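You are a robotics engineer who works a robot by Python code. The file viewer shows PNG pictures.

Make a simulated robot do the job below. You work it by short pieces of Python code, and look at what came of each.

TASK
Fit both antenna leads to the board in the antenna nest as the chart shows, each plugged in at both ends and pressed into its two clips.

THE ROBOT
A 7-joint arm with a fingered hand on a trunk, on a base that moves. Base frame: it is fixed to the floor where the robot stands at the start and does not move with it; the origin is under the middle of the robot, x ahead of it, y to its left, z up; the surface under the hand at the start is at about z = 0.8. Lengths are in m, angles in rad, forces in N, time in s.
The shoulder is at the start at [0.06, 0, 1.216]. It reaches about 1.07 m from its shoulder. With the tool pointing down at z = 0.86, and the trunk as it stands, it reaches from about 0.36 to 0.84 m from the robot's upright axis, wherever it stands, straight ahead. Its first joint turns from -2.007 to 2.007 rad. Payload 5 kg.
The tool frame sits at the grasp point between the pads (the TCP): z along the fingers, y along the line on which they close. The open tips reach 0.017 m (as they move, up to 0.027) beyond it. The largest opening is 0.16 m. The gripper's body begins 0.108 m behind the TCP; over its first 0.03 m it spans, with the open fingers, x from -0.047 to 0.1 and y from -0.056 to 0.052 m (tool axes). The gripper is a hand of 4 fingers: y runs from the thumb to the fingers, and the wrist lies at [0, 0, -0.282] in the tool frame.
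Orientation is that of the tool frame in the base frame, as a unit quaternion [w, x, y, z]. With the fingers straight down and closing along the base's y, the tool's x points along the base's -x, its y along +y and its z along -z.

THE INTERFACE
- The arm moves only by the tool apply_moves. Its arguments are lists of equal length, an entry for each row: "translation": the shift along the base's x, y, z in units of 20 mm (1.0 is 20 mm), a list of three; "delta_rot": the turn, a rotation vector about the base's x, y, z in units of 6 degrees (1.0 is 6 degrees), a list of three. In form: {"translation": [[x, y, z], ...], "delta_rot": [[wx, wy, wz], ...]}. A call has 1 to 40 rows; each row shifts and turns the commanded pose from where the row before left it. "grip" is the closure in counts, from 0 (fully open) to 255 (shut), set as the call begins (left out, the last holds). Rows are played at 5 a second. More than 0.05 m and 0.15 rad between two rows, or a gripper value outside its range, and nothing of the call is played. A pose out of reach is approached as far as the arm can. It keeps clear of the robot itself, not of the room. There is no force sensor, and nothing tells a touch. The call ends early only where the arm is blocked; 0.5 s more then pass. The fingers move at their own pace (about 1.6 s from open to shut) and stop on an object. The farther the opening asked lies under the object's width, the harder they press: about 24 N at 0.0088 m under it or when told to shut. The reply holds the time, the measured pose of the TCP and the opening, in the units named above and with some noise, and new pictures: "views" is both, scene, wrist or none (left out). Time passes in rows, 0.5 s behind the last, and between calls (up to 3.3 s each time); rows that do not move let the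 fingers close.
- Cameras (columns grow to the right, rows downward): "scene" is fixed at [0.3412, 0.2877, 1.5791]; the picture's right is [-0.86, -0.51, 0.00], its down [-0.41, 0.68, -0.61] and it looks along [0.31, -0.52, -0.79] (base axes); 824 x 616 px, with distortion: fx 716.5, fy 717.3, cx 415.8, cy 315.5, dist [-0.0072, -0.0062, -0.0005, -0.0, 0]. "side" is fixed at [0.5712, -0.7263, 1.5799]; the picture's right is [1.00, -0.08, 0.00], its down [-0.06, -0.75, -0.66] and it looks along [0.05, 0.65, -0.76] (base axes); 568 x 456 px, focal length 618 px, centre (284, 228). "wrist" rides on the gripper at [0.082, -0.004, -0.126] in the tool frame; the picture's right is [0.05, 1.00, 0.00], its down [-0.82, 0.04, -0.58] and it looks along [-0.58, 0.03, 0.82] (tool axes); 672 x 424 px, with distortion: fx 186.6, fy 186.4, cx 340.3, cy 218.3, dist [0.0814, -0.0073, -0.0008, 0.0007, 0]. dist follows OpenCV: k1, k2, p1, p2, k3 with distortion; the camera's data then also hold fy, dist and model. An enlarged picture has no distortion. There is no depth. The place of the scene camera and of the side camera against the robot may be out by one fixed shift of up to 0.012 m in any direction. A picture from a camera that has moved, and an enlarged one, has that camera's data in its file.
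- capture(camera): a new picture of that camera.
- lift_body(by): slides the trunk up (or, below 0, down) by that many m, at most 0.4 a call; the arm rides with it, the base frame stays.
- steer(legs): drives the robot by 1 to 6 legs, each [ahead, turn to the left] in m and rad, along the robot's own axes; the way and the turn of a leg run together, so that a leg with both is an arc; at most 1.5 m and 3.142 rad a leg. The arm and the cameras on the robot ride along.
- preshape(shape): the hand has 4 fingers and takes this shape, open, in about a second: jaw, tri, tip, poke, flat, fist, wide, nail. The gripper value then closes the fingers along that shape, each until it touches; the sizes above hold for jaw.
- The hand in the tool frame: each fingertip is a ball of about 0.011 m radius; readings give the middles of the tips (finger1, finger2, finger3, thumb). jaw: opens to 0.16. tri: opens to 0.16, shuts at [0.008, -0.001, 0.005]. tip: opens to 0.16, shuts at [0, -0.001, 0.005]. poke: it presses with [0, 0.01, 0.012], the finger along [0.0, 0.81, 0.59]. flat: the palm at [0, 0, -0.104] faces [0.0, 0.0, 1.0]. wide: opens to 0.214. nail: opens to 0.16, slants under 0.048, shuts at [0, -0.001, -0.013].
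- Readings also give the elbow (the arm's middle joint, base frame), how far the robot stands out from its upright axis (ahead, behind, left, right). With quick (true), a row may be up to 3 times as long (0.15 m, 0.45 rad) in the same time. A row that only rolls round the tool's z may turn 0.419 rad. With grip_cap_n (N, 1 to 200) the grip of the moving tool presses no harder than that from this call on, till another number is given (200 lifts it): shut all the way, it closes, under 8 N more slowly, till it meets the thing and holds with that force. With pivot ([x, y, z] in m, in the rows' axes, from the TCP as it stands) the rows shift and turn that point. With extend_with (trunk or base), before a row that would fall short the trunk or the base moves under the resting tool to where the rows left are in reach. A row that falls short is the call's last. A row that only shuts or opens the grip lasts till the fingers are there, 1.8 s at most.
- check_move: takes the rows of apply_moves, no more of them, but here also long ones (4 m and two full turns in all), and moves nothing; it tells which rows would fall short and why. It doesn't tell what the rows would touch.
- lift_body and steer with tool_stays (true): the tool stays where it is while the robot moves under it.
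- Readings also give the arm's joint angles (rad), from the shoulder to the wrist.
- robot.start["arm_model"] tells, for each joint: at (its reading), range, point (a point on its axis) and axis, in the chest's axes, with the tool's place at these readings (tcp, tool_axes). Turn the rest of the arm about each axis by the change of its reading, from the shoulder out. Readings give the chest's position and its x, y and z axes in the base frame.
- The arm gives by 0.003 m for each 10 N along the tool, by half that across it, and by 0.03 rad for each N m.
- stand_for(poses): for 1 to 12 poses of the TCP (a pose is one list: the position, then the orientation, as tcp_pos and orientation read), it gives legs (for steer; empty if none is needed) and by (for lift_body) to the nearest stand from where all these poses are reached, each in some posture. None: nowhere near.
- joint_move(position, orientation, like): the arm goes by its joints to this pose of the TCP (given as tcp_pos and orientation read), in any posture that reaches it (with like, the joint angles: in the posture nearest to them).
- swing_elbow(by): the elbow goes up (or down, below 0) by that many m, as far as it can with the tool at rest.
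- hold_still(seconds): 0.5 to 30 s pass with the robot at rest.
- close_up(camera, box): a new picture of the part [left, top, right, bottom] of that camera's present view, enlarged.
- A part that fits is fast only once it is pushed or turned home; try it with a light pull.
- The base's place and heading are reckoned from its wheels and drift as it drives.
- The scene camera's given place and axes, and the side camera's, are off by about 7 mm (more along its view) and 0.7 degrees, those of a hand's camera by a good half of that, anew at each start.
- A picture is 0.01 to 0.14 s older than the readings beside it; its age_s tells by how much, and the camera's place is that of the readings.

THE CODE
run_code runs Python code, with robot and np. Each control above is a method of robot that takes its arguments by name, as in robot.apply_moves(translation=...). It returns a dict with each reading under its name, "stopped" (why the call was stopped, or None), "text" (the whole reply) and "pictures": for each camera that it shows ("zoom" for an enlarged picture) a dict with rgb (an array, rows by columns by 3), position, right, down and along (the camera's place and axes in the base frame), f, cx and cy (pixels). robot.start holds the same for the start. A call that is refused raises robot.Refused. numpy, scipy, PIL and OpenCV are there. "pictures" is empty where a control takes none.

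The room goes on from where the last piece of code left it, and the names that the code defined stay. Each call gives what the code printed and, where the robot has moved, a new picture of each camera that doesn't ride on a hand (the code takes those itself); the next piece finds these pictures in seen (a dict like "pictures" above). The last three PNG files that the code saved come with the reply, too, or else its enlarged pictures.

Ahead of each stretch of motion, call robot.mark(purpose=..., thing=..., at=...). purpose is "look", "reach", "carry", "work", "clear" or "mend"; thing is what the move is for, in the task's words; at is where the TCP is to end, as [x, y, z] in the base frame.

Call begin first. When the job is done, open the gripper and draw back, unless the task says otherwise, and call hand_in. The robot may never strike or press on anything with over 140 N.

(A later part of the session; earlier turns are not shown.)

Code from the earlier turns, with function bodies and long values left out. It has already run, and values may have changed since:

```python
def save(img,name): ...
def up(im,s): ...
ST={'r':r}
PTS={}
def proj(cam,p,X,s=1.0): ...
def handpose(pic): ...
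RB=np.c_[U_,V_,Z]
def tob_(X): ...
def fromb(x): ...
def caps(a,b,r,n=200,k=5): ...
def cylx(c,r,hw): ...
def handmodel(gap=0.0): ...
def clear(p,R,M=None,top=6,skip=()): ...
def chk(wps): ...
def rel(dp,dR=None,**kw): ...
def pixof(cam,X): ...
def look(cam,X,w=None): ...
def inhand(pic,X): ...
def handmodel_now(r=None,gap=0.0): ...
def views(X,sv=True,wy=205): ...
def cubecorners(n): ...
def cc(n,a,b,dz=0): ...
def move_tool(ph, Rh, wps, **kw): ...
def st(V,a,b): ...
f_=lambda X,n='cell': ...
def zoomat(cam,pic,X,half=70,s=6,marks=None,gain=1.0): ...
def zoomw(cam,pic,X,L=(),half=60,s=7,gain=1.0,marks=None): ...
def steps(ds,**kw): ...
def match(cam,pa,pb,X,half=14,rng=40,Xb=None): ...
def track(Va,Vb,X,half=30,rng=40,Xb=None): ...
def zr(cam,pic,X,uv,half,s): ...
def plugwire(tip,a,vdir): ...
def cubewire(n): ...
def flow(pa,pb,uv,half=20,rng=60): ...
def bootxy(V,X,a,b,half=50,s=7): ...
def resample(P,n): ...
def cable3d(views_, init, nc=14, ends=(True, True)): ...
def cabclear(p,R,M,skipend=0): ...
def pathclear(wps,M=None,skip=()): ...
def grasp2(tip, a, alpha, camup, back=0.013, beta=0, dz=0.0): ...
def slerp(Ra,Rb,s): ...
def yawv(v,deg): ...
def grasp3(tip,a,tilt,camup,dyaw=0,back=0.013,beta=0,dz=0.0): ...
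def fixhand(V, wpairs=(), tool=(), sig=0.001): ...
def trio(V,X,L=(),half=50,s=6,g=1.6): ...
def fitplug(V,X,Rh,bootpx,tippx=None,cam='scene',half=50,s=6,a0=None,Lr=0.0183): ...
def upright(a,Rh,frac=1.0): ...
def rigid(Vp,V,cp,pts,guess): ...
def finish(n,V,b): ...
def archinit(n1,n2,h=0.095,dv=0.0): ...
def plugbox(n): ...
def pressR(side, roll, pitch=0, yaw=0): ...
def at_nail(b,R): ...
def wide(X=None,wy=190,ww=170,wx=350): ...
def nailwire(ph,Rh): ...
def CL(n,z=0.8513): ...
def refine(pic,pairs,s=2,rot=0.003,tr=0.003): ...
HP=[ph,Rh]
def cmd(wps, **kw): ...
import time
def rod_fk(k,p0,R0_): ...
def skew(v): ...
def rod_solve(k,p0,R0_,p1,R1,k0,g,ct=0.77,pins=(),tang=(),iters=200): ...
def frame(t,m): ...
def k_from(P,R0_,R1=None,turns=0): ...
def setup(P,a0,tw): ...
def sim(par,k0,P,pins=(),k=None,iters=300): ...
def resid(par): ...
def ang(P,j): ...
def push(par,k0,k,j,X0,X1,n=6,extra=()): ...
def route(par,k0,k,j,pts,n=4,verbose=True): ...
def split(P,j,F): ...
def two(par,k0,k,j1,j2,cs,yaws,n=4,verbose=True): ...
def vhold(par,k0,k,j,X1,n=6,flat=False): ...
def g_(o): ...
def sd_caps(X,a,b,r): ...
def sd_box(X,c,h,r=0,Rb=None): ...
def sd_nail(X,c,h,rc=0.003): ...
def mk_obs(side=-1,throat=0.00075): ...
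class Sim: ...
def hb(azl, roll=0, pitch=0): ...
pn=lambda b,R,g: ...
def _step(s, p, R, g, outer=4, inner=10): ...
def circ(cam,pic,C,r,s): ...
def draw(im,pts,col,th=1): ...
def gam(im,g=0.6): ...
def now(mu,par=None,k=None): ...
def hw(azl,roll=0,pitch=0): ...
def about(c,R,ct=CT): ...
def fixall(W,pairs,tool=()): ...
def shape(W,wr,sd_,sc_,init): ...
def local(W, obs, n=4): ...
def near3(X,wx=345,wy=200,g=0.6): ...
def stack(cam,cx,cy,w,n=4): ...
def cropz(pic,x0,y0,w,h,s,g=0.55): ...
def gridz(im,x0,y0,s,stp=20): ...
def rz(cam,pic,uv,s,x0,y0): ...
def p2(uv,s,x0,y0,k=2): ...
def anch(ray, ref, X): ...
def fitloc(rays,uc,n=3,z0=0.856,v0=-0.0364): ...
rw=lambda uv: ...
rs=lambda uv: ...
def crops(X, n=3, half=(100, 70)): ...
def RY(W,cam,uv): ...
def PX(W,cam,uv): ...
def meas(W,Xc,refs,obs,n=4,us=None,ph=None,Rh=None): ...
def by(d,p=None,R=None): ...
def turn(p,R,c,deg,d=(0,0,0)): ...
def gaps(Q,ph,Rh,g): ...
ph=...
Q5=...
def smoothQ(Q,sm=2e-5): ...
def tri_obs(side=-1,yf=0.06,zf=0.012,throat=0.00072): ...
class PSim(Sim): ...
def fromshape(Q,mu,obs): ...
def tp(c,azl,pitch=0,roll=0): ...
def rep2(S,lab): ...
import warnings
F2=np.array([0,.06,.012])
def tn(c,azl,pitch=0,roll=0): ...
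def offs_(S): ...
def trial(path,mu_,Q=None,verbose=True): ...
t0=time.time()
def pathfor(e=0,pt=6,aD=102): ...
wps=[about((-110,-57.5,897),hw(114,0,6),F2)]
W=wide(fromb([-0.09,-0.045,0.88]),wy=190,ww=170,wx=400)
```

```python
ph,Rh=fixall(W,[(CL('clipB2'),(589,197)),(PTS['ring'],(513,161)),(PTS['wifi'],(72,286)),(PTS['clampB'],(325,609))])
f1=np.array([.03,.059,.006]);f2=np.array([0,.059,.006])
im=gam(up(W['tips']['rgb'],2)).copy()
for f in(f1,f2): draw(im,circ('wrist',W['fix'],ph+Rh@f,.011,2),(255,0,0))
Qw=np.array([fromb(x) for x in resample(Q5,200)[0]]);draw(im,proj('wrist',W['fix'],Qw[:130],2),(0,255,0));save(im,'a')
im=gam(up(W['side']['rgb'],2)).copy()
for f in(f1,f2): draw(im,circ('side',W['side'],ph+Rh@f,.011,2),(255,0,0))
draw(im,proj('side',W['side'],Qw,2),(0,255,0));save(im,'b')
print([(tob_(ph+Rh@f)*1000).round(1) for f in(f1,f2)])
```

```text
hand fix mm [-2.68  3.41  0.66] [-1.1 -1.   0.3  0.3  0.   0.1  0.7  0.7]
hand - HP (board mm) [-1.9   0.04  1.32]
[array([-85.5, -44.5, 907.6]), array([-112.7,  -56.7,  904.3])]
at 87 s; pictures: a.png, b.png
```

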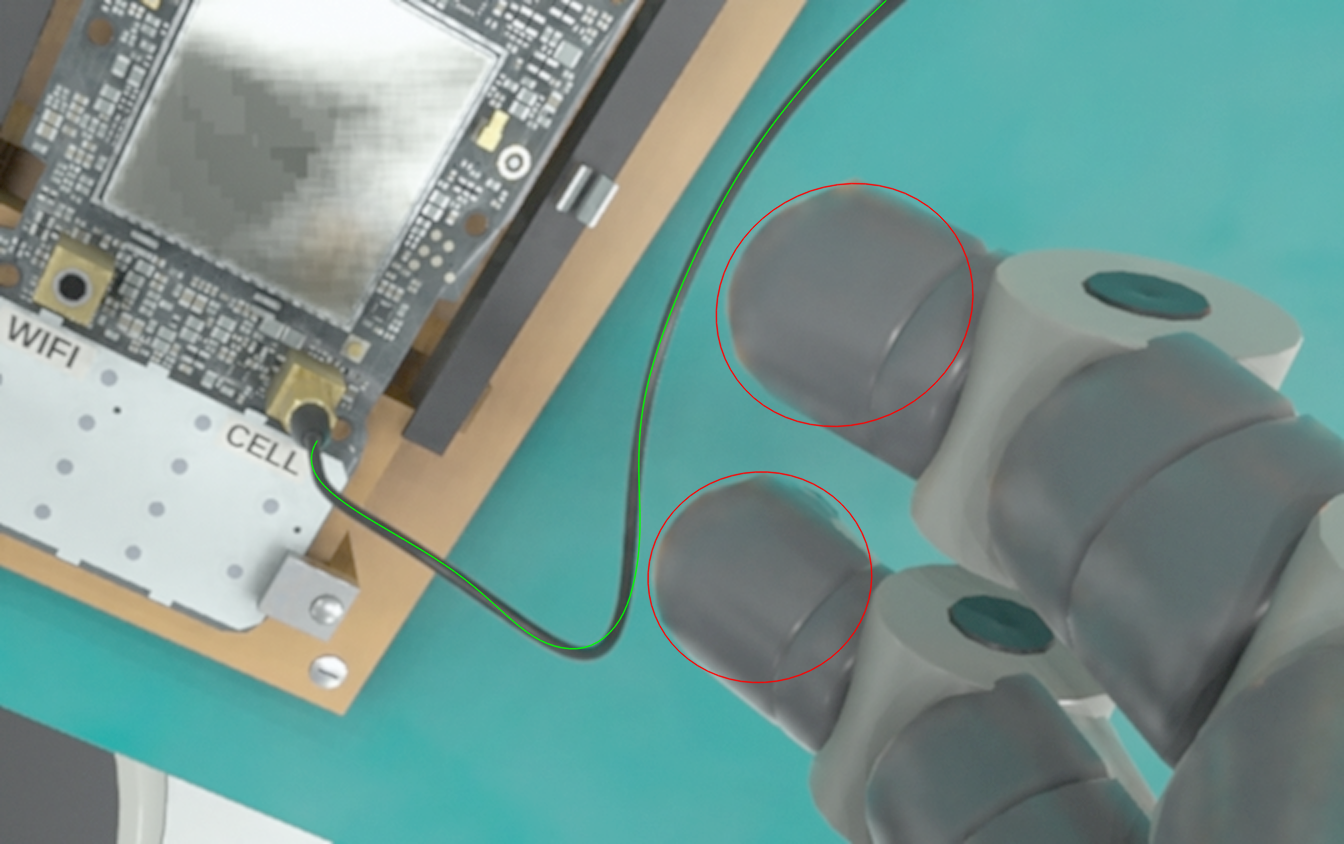

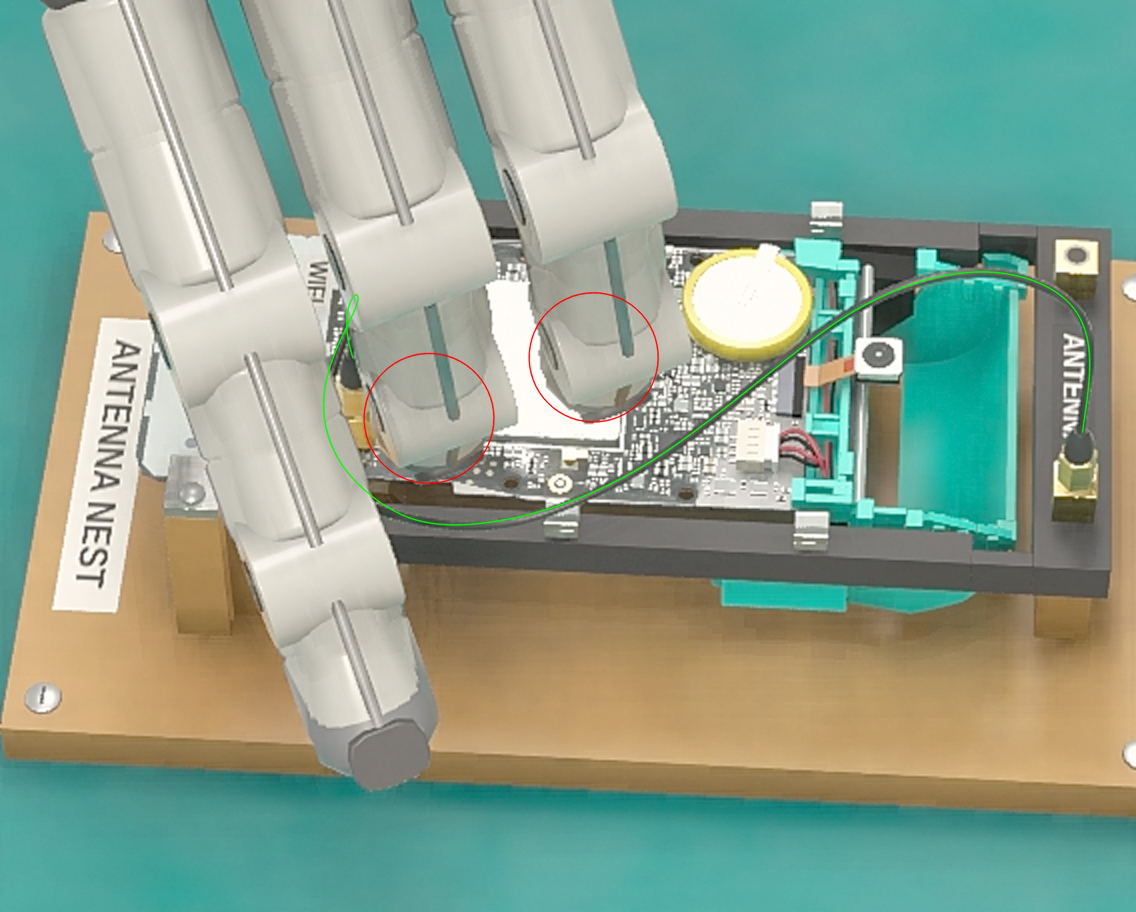

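```python
HP[0]=ph.copy()
def trimodel(yf=.059):
    M={}
    for nm,x in(('f1',.03),('f2',0)):
        M[nm]=caps(np.array([x,yf,.006]),np.array([x,yf+.008,-.018]),.011,400);M[nm+'m']=np.vstack([cylx(np.array([x,yf+.008,-.018]),.0125,.0135),caps([x,yf+.008,-.018],[x,yf+.008,-.058],.0135,80,8),caps([x,yf+.008,-.058],[x,.04,-.11],.015,80,8)])
    M['th']=np.vstack([caps(np.array([0,-yf-.002,.004]),np.array([0,-yf-.008,-.02]),.0135,300),caps([0,-yf-.008,-.02],[0,-yf-.012,-.058],.0166,80,8),caps([0,-yf-.012,-.058],[0,-.04,-.12],.0166,80,8)])
    H=handmodel()
    for k_ in('park3','palm','cam','box'): M[k_]=H[k_]
    return M
MT=trimodel()
wps=[about((-110,-57.3,889),hw(114,-8,6),f2),about((-110,-57.3,880),hw(114,-8,6),f2),about((-109,-51.5,873.5),hw(110,-8,6),f2),about((-107,-46,870),hw(103,-8,6),f2)]
for w_ in wps: print(clear(*w_,M=MT,top=3))
robot.mark(purpose='work',thing='black lead into its near clip',at=wps[-1][0].tolist())
cmd(wps,vmax=0.005,wmax=0.06)
def mid3(X,g=0.6):
    W={'pose':ST['r'],'tips':look('wrist',X),'side':look('side',X,90),'scene':look('scene',X,130)}
    save(gam(up(W['tips']['rgb'],2),g),'a');save(gam(up(W['side']['rgb'],2),g),'b');save(gam(up(W['scene']['rgb'],1.5),g),'c');W['o']=dict(wrist=(2,0,0),side=(2,0,0),scene=(1.5,0,0));return W
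W=mid3(fromb([-0.092,-0.036,0.86]))
```

```text
[(12.0, 'th', 'clampG'), (30.5, 'f1', 'clipB2'), (33.4, 'f2', 'clipB2')]
[(4.4, 'th', 'clampG'), (21.7, 'f1', 'clipB2'), (26.1, 'f2', 'clipB2')]
[(8.6, 'th', 'clampG'), (15.5, 'f1', 'clipB2'), (17.9, 'f2', 'clipB2')]
[(12.2, 'f2', 'clipB2'), (13.3, 'f1', 'clipB2'), (17.8, 'th', 'railG')]
t 90.2 stopped None tcp [0.5788, -0.1385, 0.8673] q [0.067, 0.995, 0.051, 0.057] open 0.0971 
 tips [[0.03, 0.0587, 0.0066], [0.0004, 0.0594, 0.0055], [-0.0302, 0.1247, -0.0151], [-0.0003, -0.0606, 0.0046]] 
 joints [-0.086, 0.759, -0.349, 1.958, 0.304, 0.391, 0.843] chest [0.0, -0.0007, 1.2145]
at 90 s; pictures: scene, side, a.png, b.png, c.png
```

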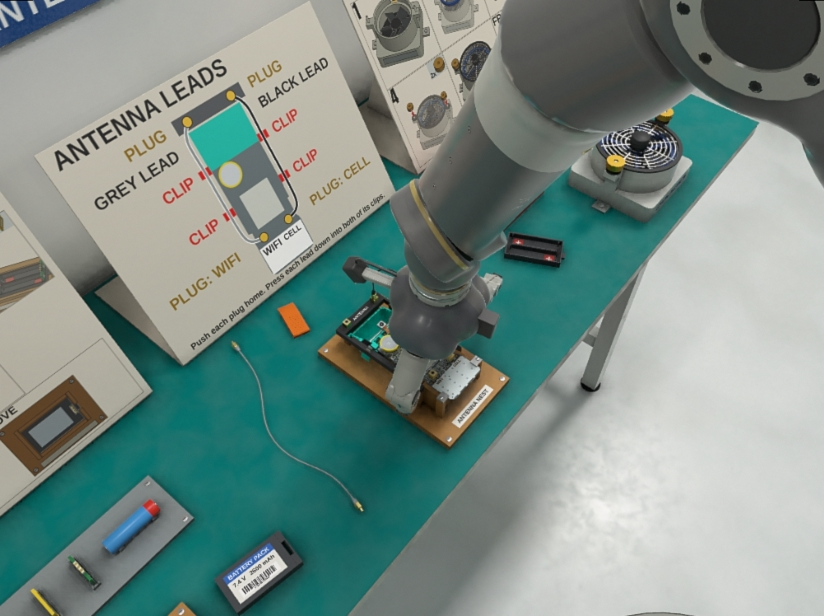

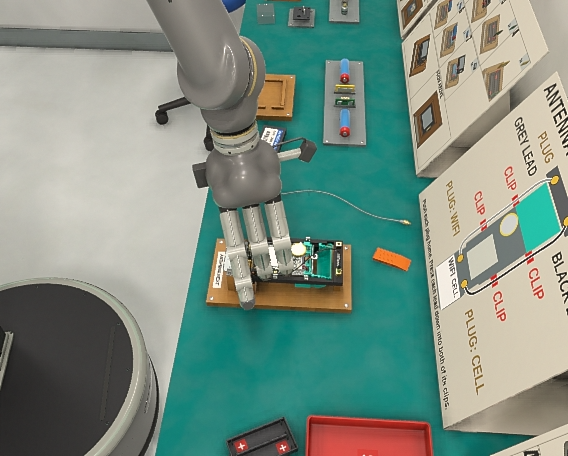

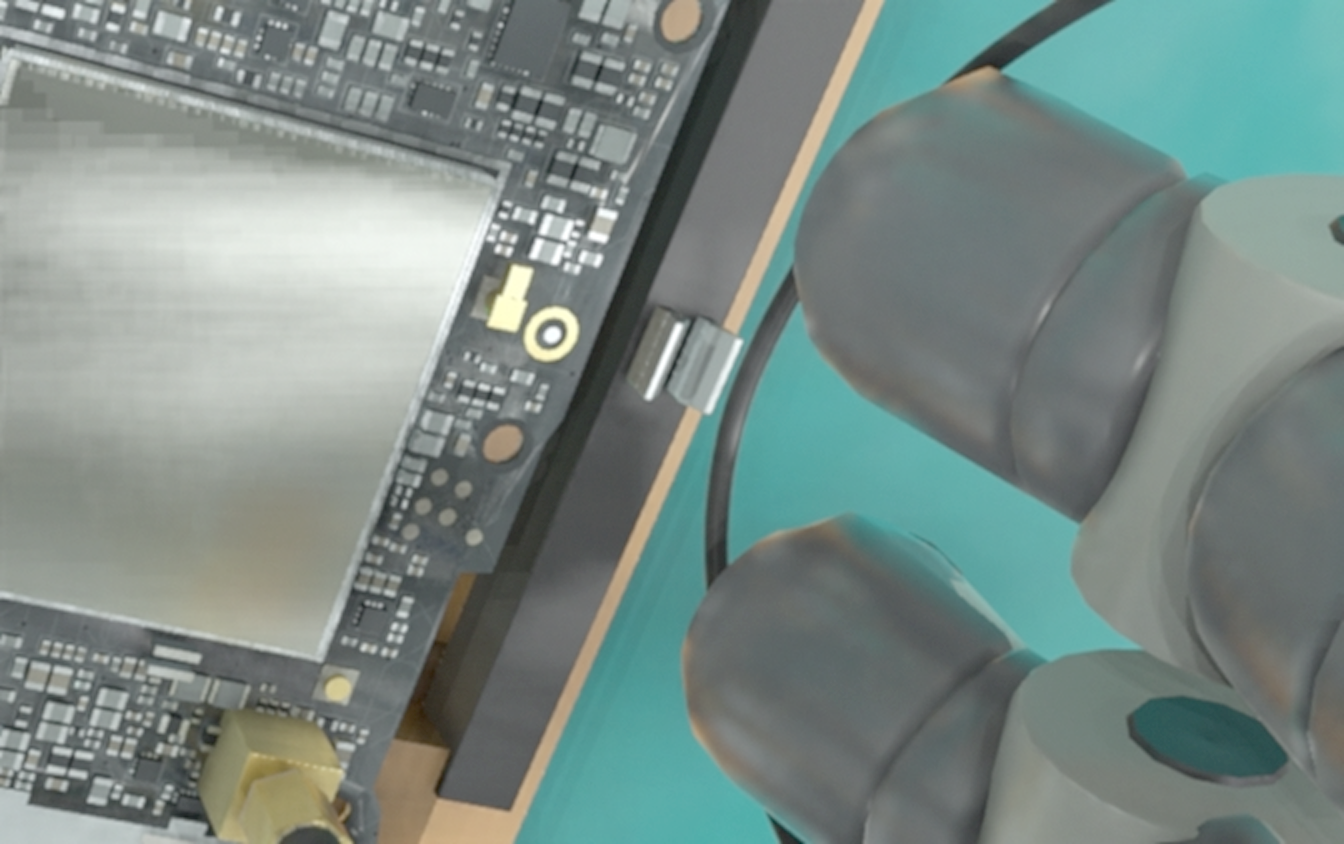

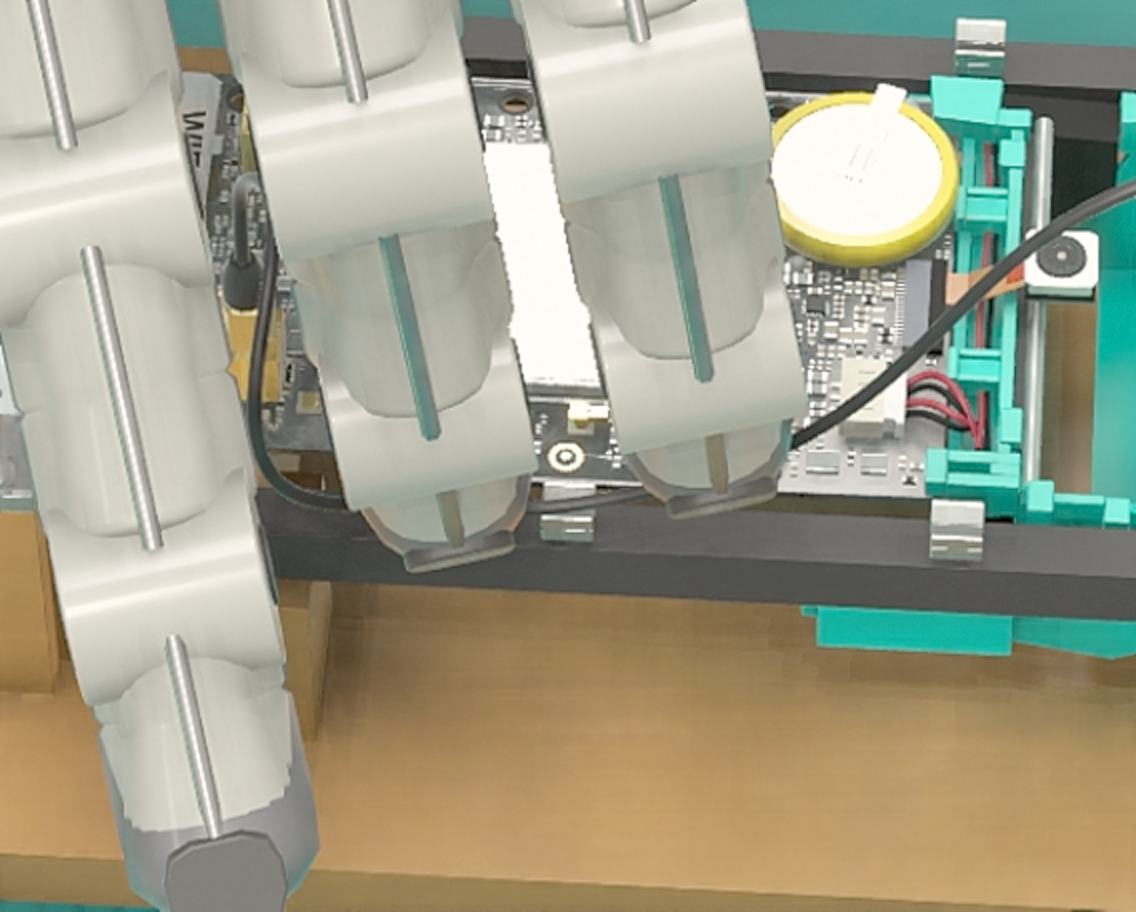

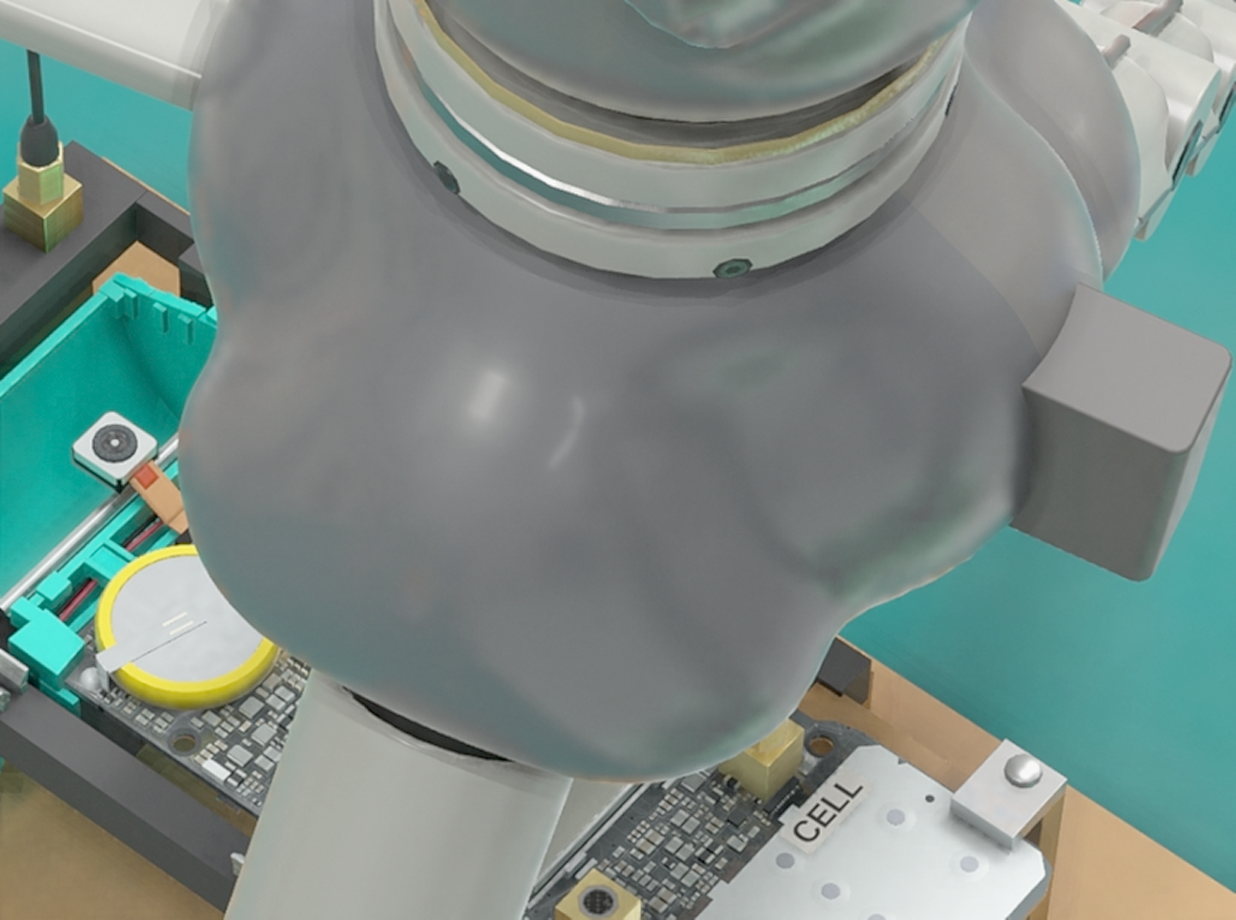

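```python
ph,Rh=fixall(W,[(CL('clipB2'),(696,368)),(PTS['ring'],(551,334))],[('side',f2,(435,470)),('side',f1,(700,420))][:0])
ph=HP[0].copy()+0*ph;Rh=HP[1]
W['tips']['position']=W['tips']['position'];W.pop('fix')
p_,R_=handpose(W['tips']);q=dict(W['tips']);q['position']=W['tips']['position']+HP[0]-p_;W['fix']=q
print('wrist sees the clip off by',(RB.T@(anch(RY(W,'wrist',(696,368)),RY(W,'wrist',(696,368)),CL('clipB2'))[0]-RY(W,'wrist',(696,368))[0])*1000).round(1))
cf=meas(W,CL('clipB2'),dict(wrist=(696,368),side=(568,502)),dict(wrist=[(965,75),(795,283),(765,335),(740,400),(724,470),(716,530),(716,580)],side=[(345,503),(528,509),(580,505),(640,493),(795,440)]),n=4,us=[-20,-15,-10,-5,0,5,10,15,20],ph=ph,Rh=Rh)
print([(tob_(ph+Rh@f)*1000).round(1) for f in(f1,f2)])
```

```text
hand fix mm [-2.18  3.1  -2.2 ] [-0.5 -0.3  0.4  0.3]
hand - HP (board mm) [ 0.42 -0.59 -2.71]
wrist sees the clip off by [ 0.9  0.8 -0.6]
rms 0.35
-20 dv -8.1 z 859.6 [-5.7 54.6 15.4]
-15 dv -6.2 z 856.8 [-0.7 53.4 18.6]
-10 dv -4.7 z 855.0 [ 4.3 52.8 20.8]
-5 dv -3.5 z 854.1 [ 9.3 52.7 22.2]
0 dv -2.6 z 854.1 [14.4 53.  22.8]
5 dv -2.1 z 854.9 [19.4 53.7 22.6]
10 dv -1.6 z 856.6 [24.5 54.6 21.6]
15 dv -1.4 z 858.9 [29.7 55.8 19.9]
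20 dv -1.2 z 862.0 [34.9 57.2 17.6]
[array([-78. , -38.9, 873.1]), array([-107.,  -46.,  870.])]
at 90 s; pictures: none, as the robot has not moved
```

```python
wps=[about((-107,-42.9,869),hw(101,-8,6),f2),about((-107,-42.7,864.3),hw(100,-8,5),f2)]
cmd(wps,vmax=0.0018,wmax=0.04)
W=crops(fromb([-0.092,-0.036,0.852]))
```

```text
t 92.0 stopped None tcp [0.583, -0.1363, 0.8608] q [0.069, 0.996, 0.025, 0.047] open 0.0969 
 tips [[0.03, 0.0587, 0.0066], [0.0004, 0.0594, 0.0055], [-0.0302, 0.1247, -0.0151], [-0.0003, -0.0606, 0.0046]] 
 joints [-0.122, 0.791, -0.38, 1.927, 0.307, 0.429, 0.892] chest [-0.0002, -0.0007, 1.2145]
at 92 s; pictures: scene, side, a.png, b.png, c.png
```

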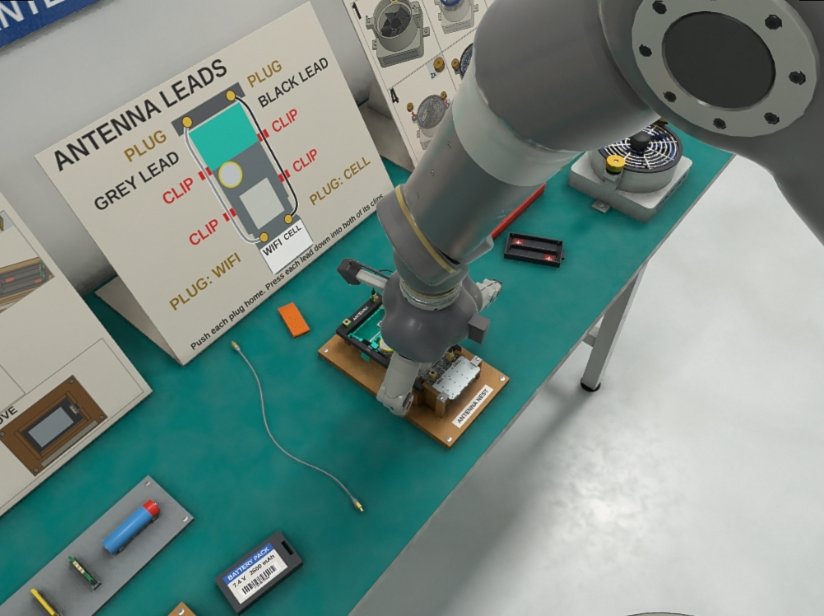

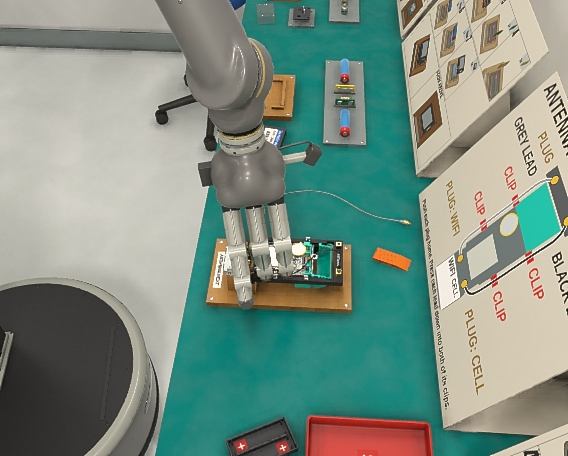

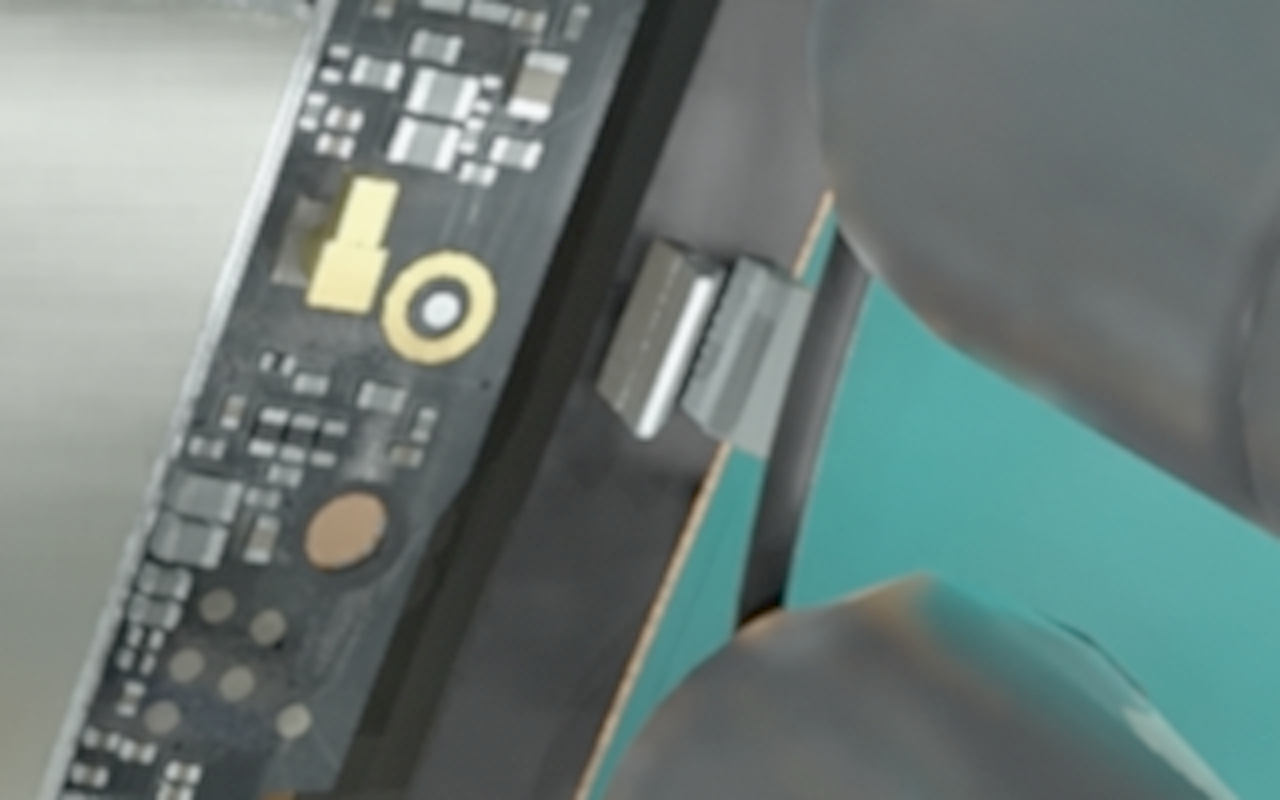

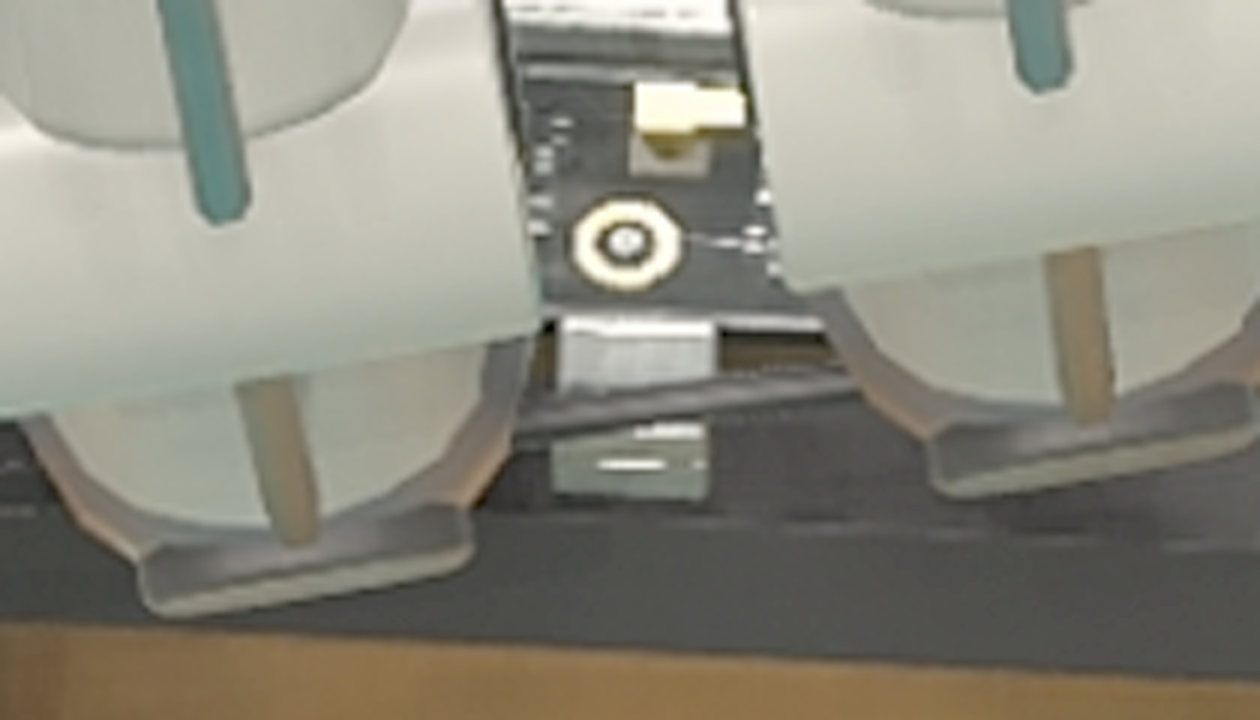

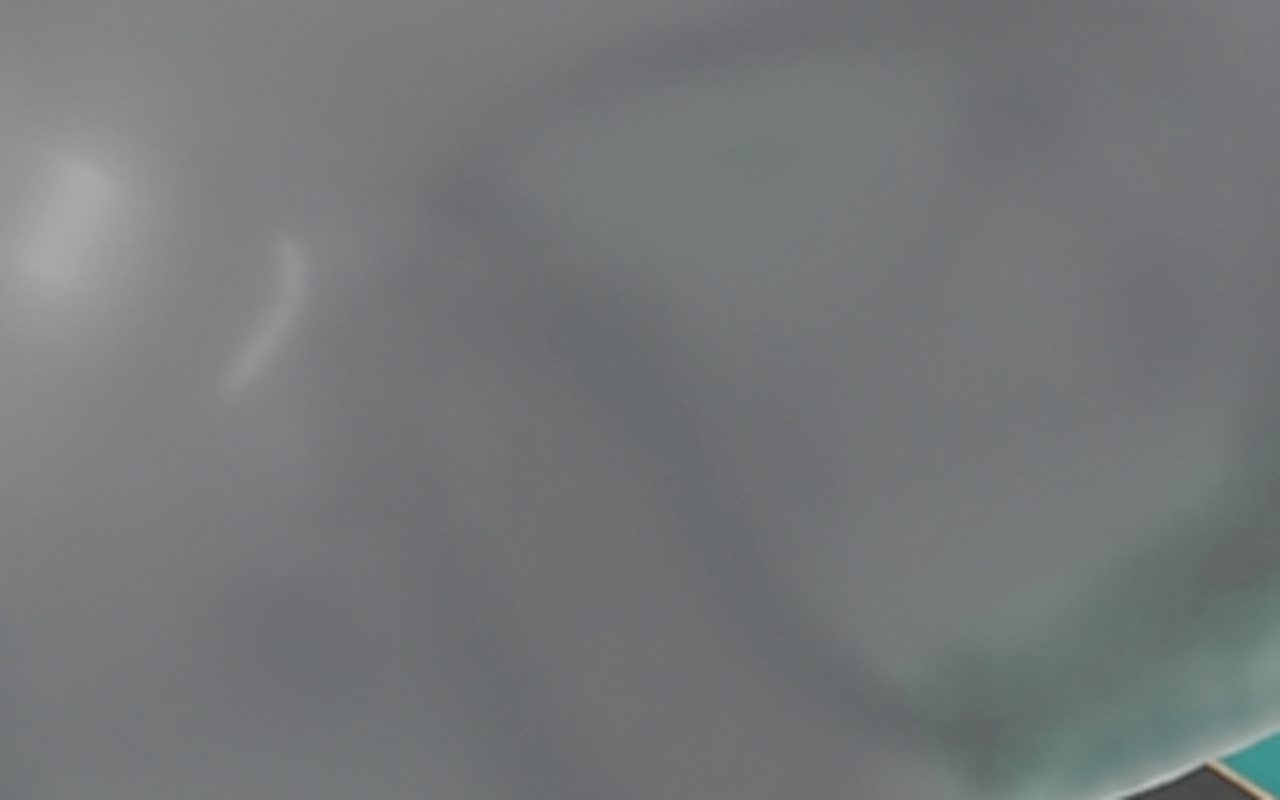

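```python
ph,Rh=fixall(W,[(CL('clipB2'),PX(W,'wrist',(735,371))),(PTS['ring'],PX(W,'wrist',(440,309)))],[('side',f2,PX(W,'side',(270,345))),('side',f1,PX(W,'side',(1040,220)))][:0])
cf=meas(W,CL('clipB2'),dict(wrist=(735,371),side=(634,379)),dict(wrist=[(852,258),(822,350),(795,450),(772,550),(762,610)],side=[(525,425),(600,411),(700,397),(800,384),(850,380)]),n=3,us=[-6,-3,0,3,6],ph=HP[0],Rh=HP[1])
def overlay(W,ph,Rh,balls):
    for cam,key,nm in(('wrist','tips','a'),('side','side','b')):
        s,x0,y0=W['o'][cam];pic=W[key]
        if cam=='wrist': p_,R_=handpose(pic);pic=dict(pic);pic['position']=pic['position']+ph-p_;Rr=R_
        else: Rr=Rh
        im=gam(up(pic['rgb'],2),0.6).copy()
        for f in balls: draw(im,circ(cam,pic,ph+Rr@f,.011,2),(255,0,0))
        for n in('clipB2','clipB1','clipG1','clipG2'):
            for sv in(-1,1): draw(im,proj(cam,pic,np.array([CL(n)+RB@[du,sv*.00235,0] for du in(-.003,.003)]),2),(0,255,0))
        save(im,nm)
overlay(W,HP[0],HP[1],[f1,f2])
```

```text
hand fix mm [-1.72  2.8  -1.09] [-0.1 -0.4 -0.   0.5]
hand - HP (board mm) [ 0.41 -0.59 -2.36]
rms 0.10
-6 dv -3.7 z 852.1 [ 8.1 55.9 18.6]
-3 dv -2.9 z 852.3 [11.2 55.7 18.6]
0 dv -2.3 z 852.6 [14.3 55.6 18.6]
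3 dv -1.8 z 852.9 [17.3 55.7 18.6]
6 dv -1.4 z 853.2 [20.4 55.8 18.6]
at 92 s; pictures: a.png, b.png
```

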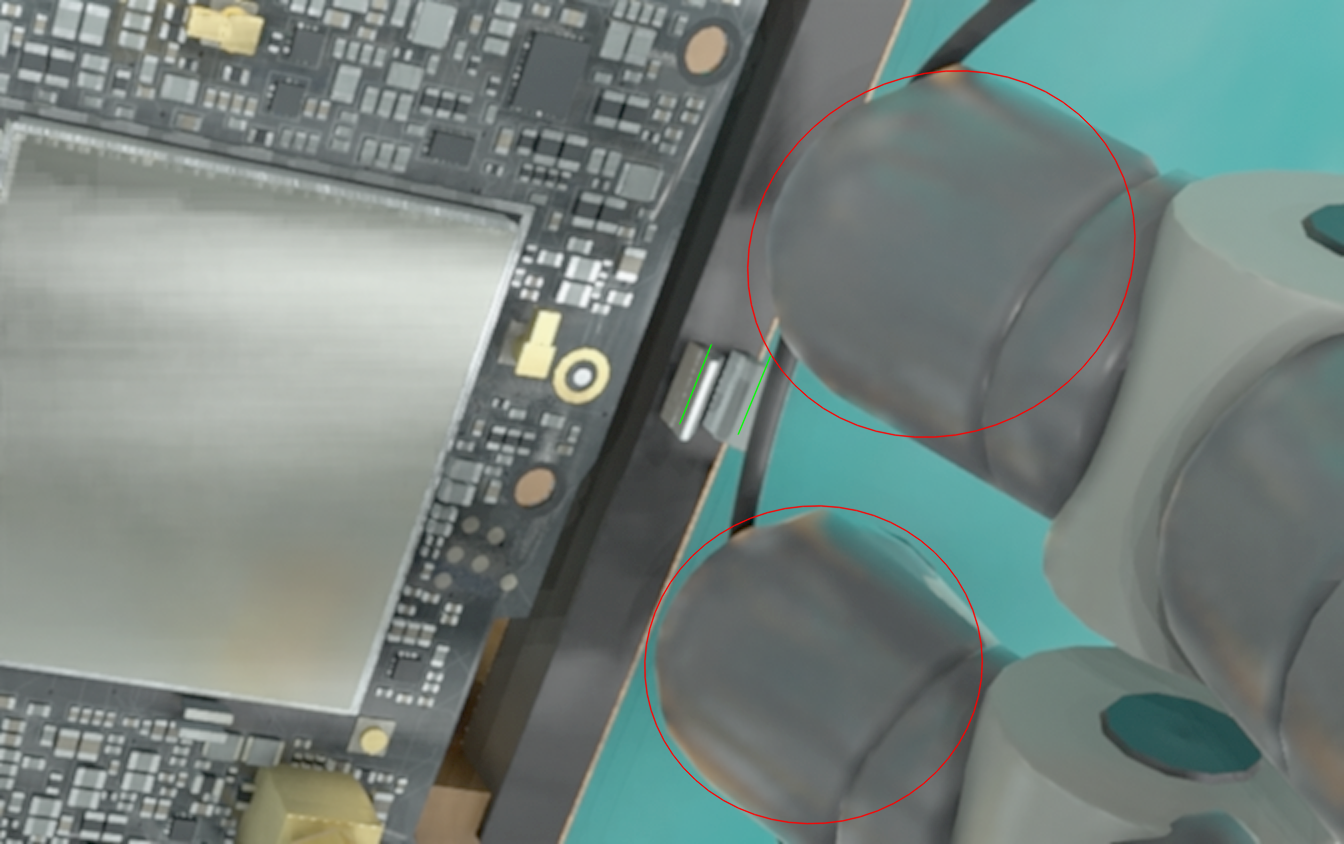

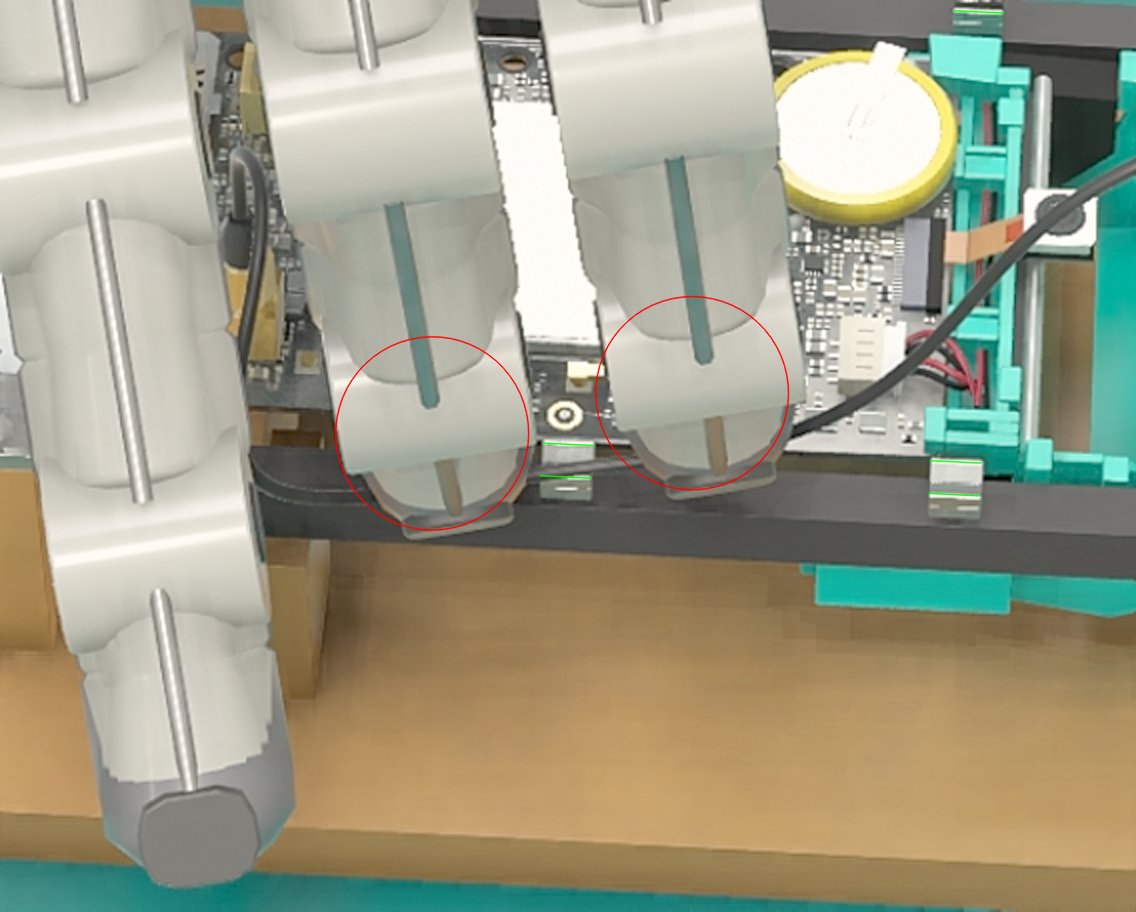

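```python
wps=[about((-107,-42.3,865.8),hw(100,-8,5),f2),about((-107,-39.3,865.8),hw(97.5,-8,4),f2),about((-107,-39.3,865.5),hw(97.5,-8,4),f2),about((-107,-39.3,863.5),hw(97,-8,3),f2)]
cmd(wps,vmax=0.0015,wmax=0.04)
W=crops(fromb([-0.092,-0.036,0.852]))
```

```text
t 93.8 stopped None tcp [0.5866, -0.1324, 0.8605] q [0.07, 0.997, -0.004, 0.028] open 0.0969 
 tips [[0.03, 0.0587, 0.0066], [0.0004, 0.0594, 0.0055], [-0.0302, 0.1247, -0.0151], [-0.0003, -0.0606, 0.0046]] 
 joints [-0.171, 0.822, -0.431, 1.878, 0.288, 0.52, 0.951] chest [0.0001, -0.0007, 1.2145]
at 94 s; pictures: scene, side, a.png, b.png, c.png
```

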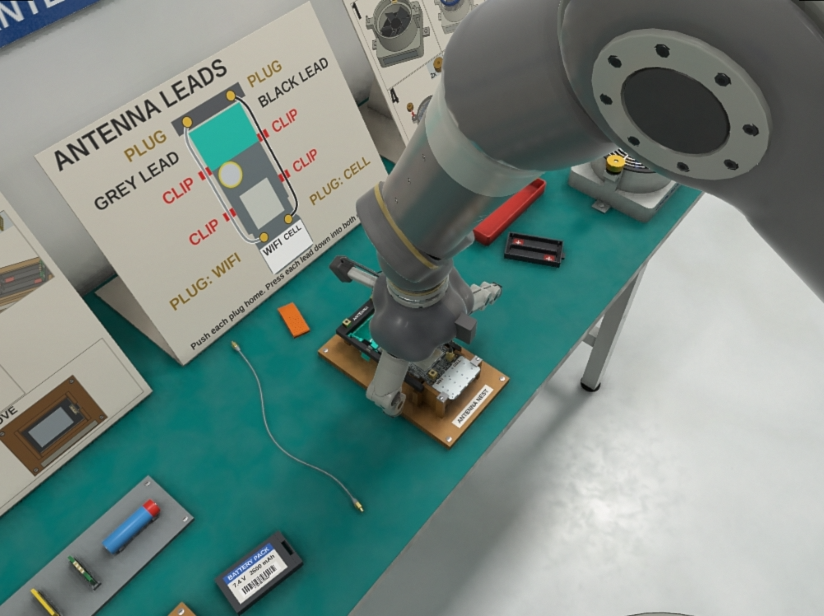

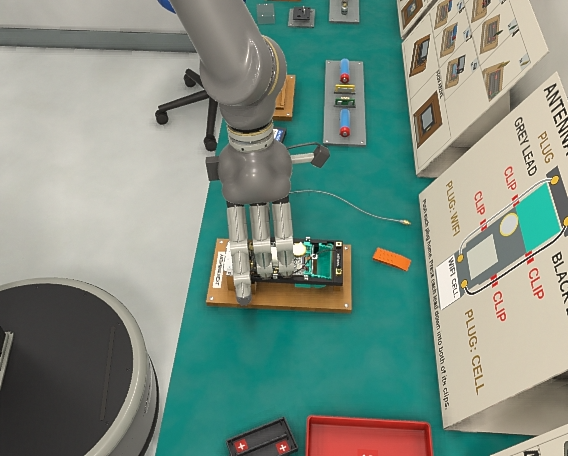

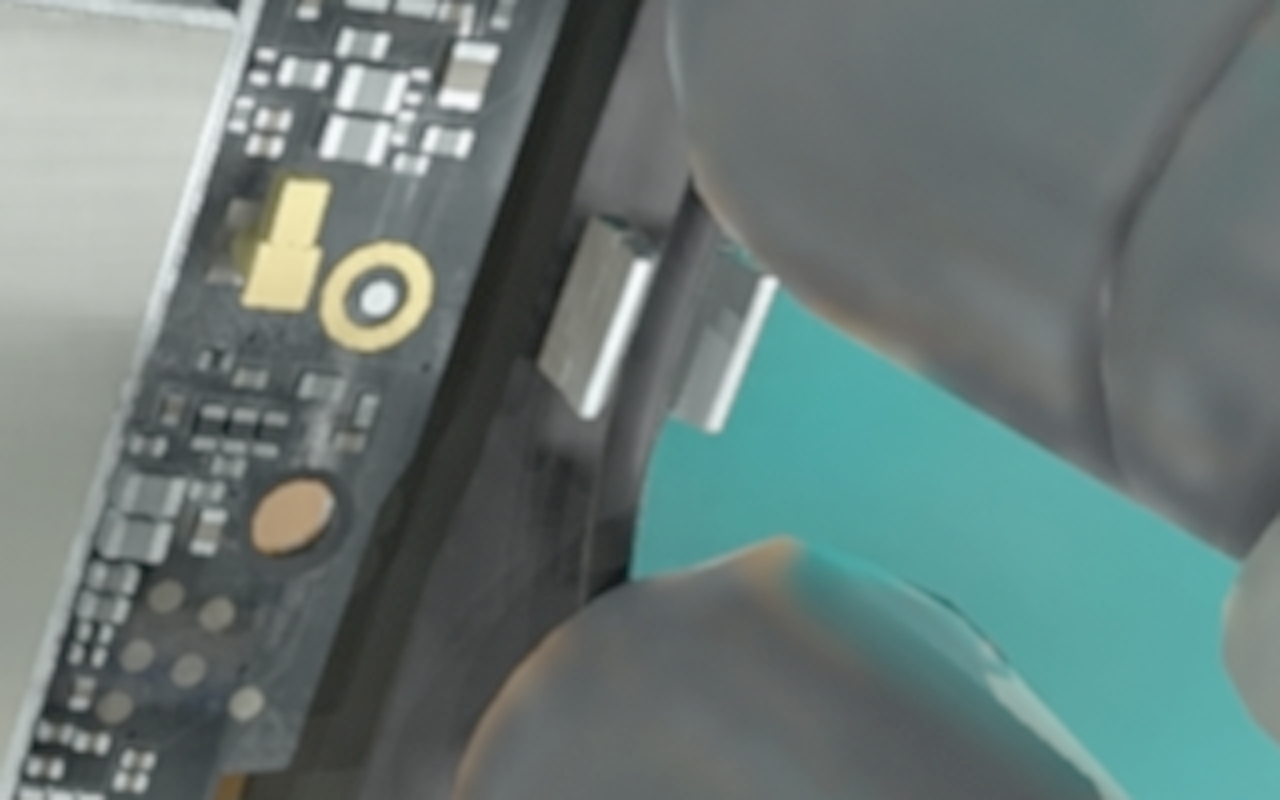

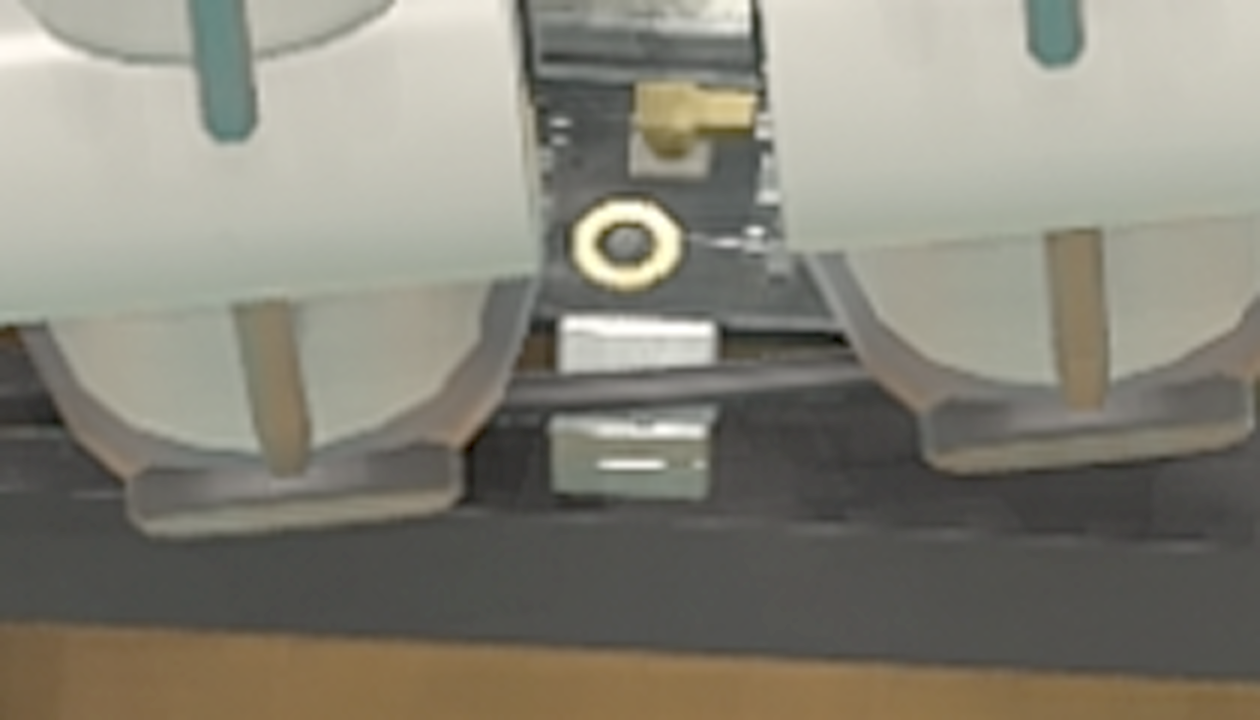

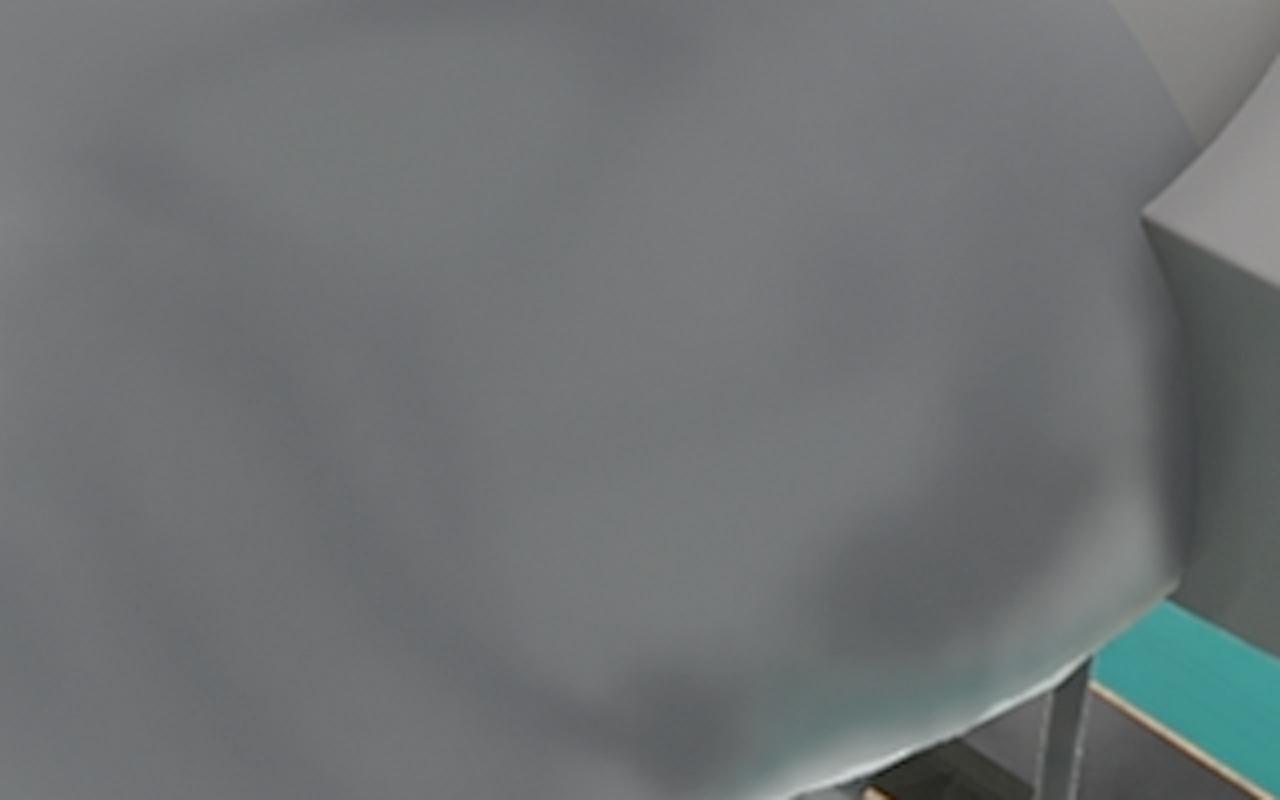

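```python
wps=[about((-107,-39,861.5),hw(94.5,-11,1.5),f2),about((-107,-38.7,859.5),hw(92.5,-13,0.5),f2),about((-107,-38.7,858.3),hw(92.5,-13,0.5),f2)]
print(clear(*wps[-1],M=MT,top=5))
cmd(wps,vmax=0.0012,wmax=0.04)
W=crops(fromb([-0.092,-0.036,0.850]))
```

```text
[(0.8, 'f2', 'railB'), (1.1, 'f1', 'railB'), (15.2, 'f2m', 'plug_cell'), (15.3, 'th', 'plate'), (19.7, 'f1m', 'clipB2')]
t 96.2 stopped None tcp [0.592, -0.1327, 0.8501] q [0.114, 0.992, -0.045, 0.002] open 0.0972 
 tips [[0.03, 0.0587, 0.0066], [0.0004, 0.0594, 0.0055], [-0.0302, 0.1247, -0.0151], [-0.0003, -0.0606, 0.0046]] 
 joints [-0.3, 0.918, -0.546, 1.808, 0.25, 0.606, 1.1] chest [-0.0003, -0.0007, 1.2145]
at 96 s; pictures: scene, side, a.png, b.png, c.png
```

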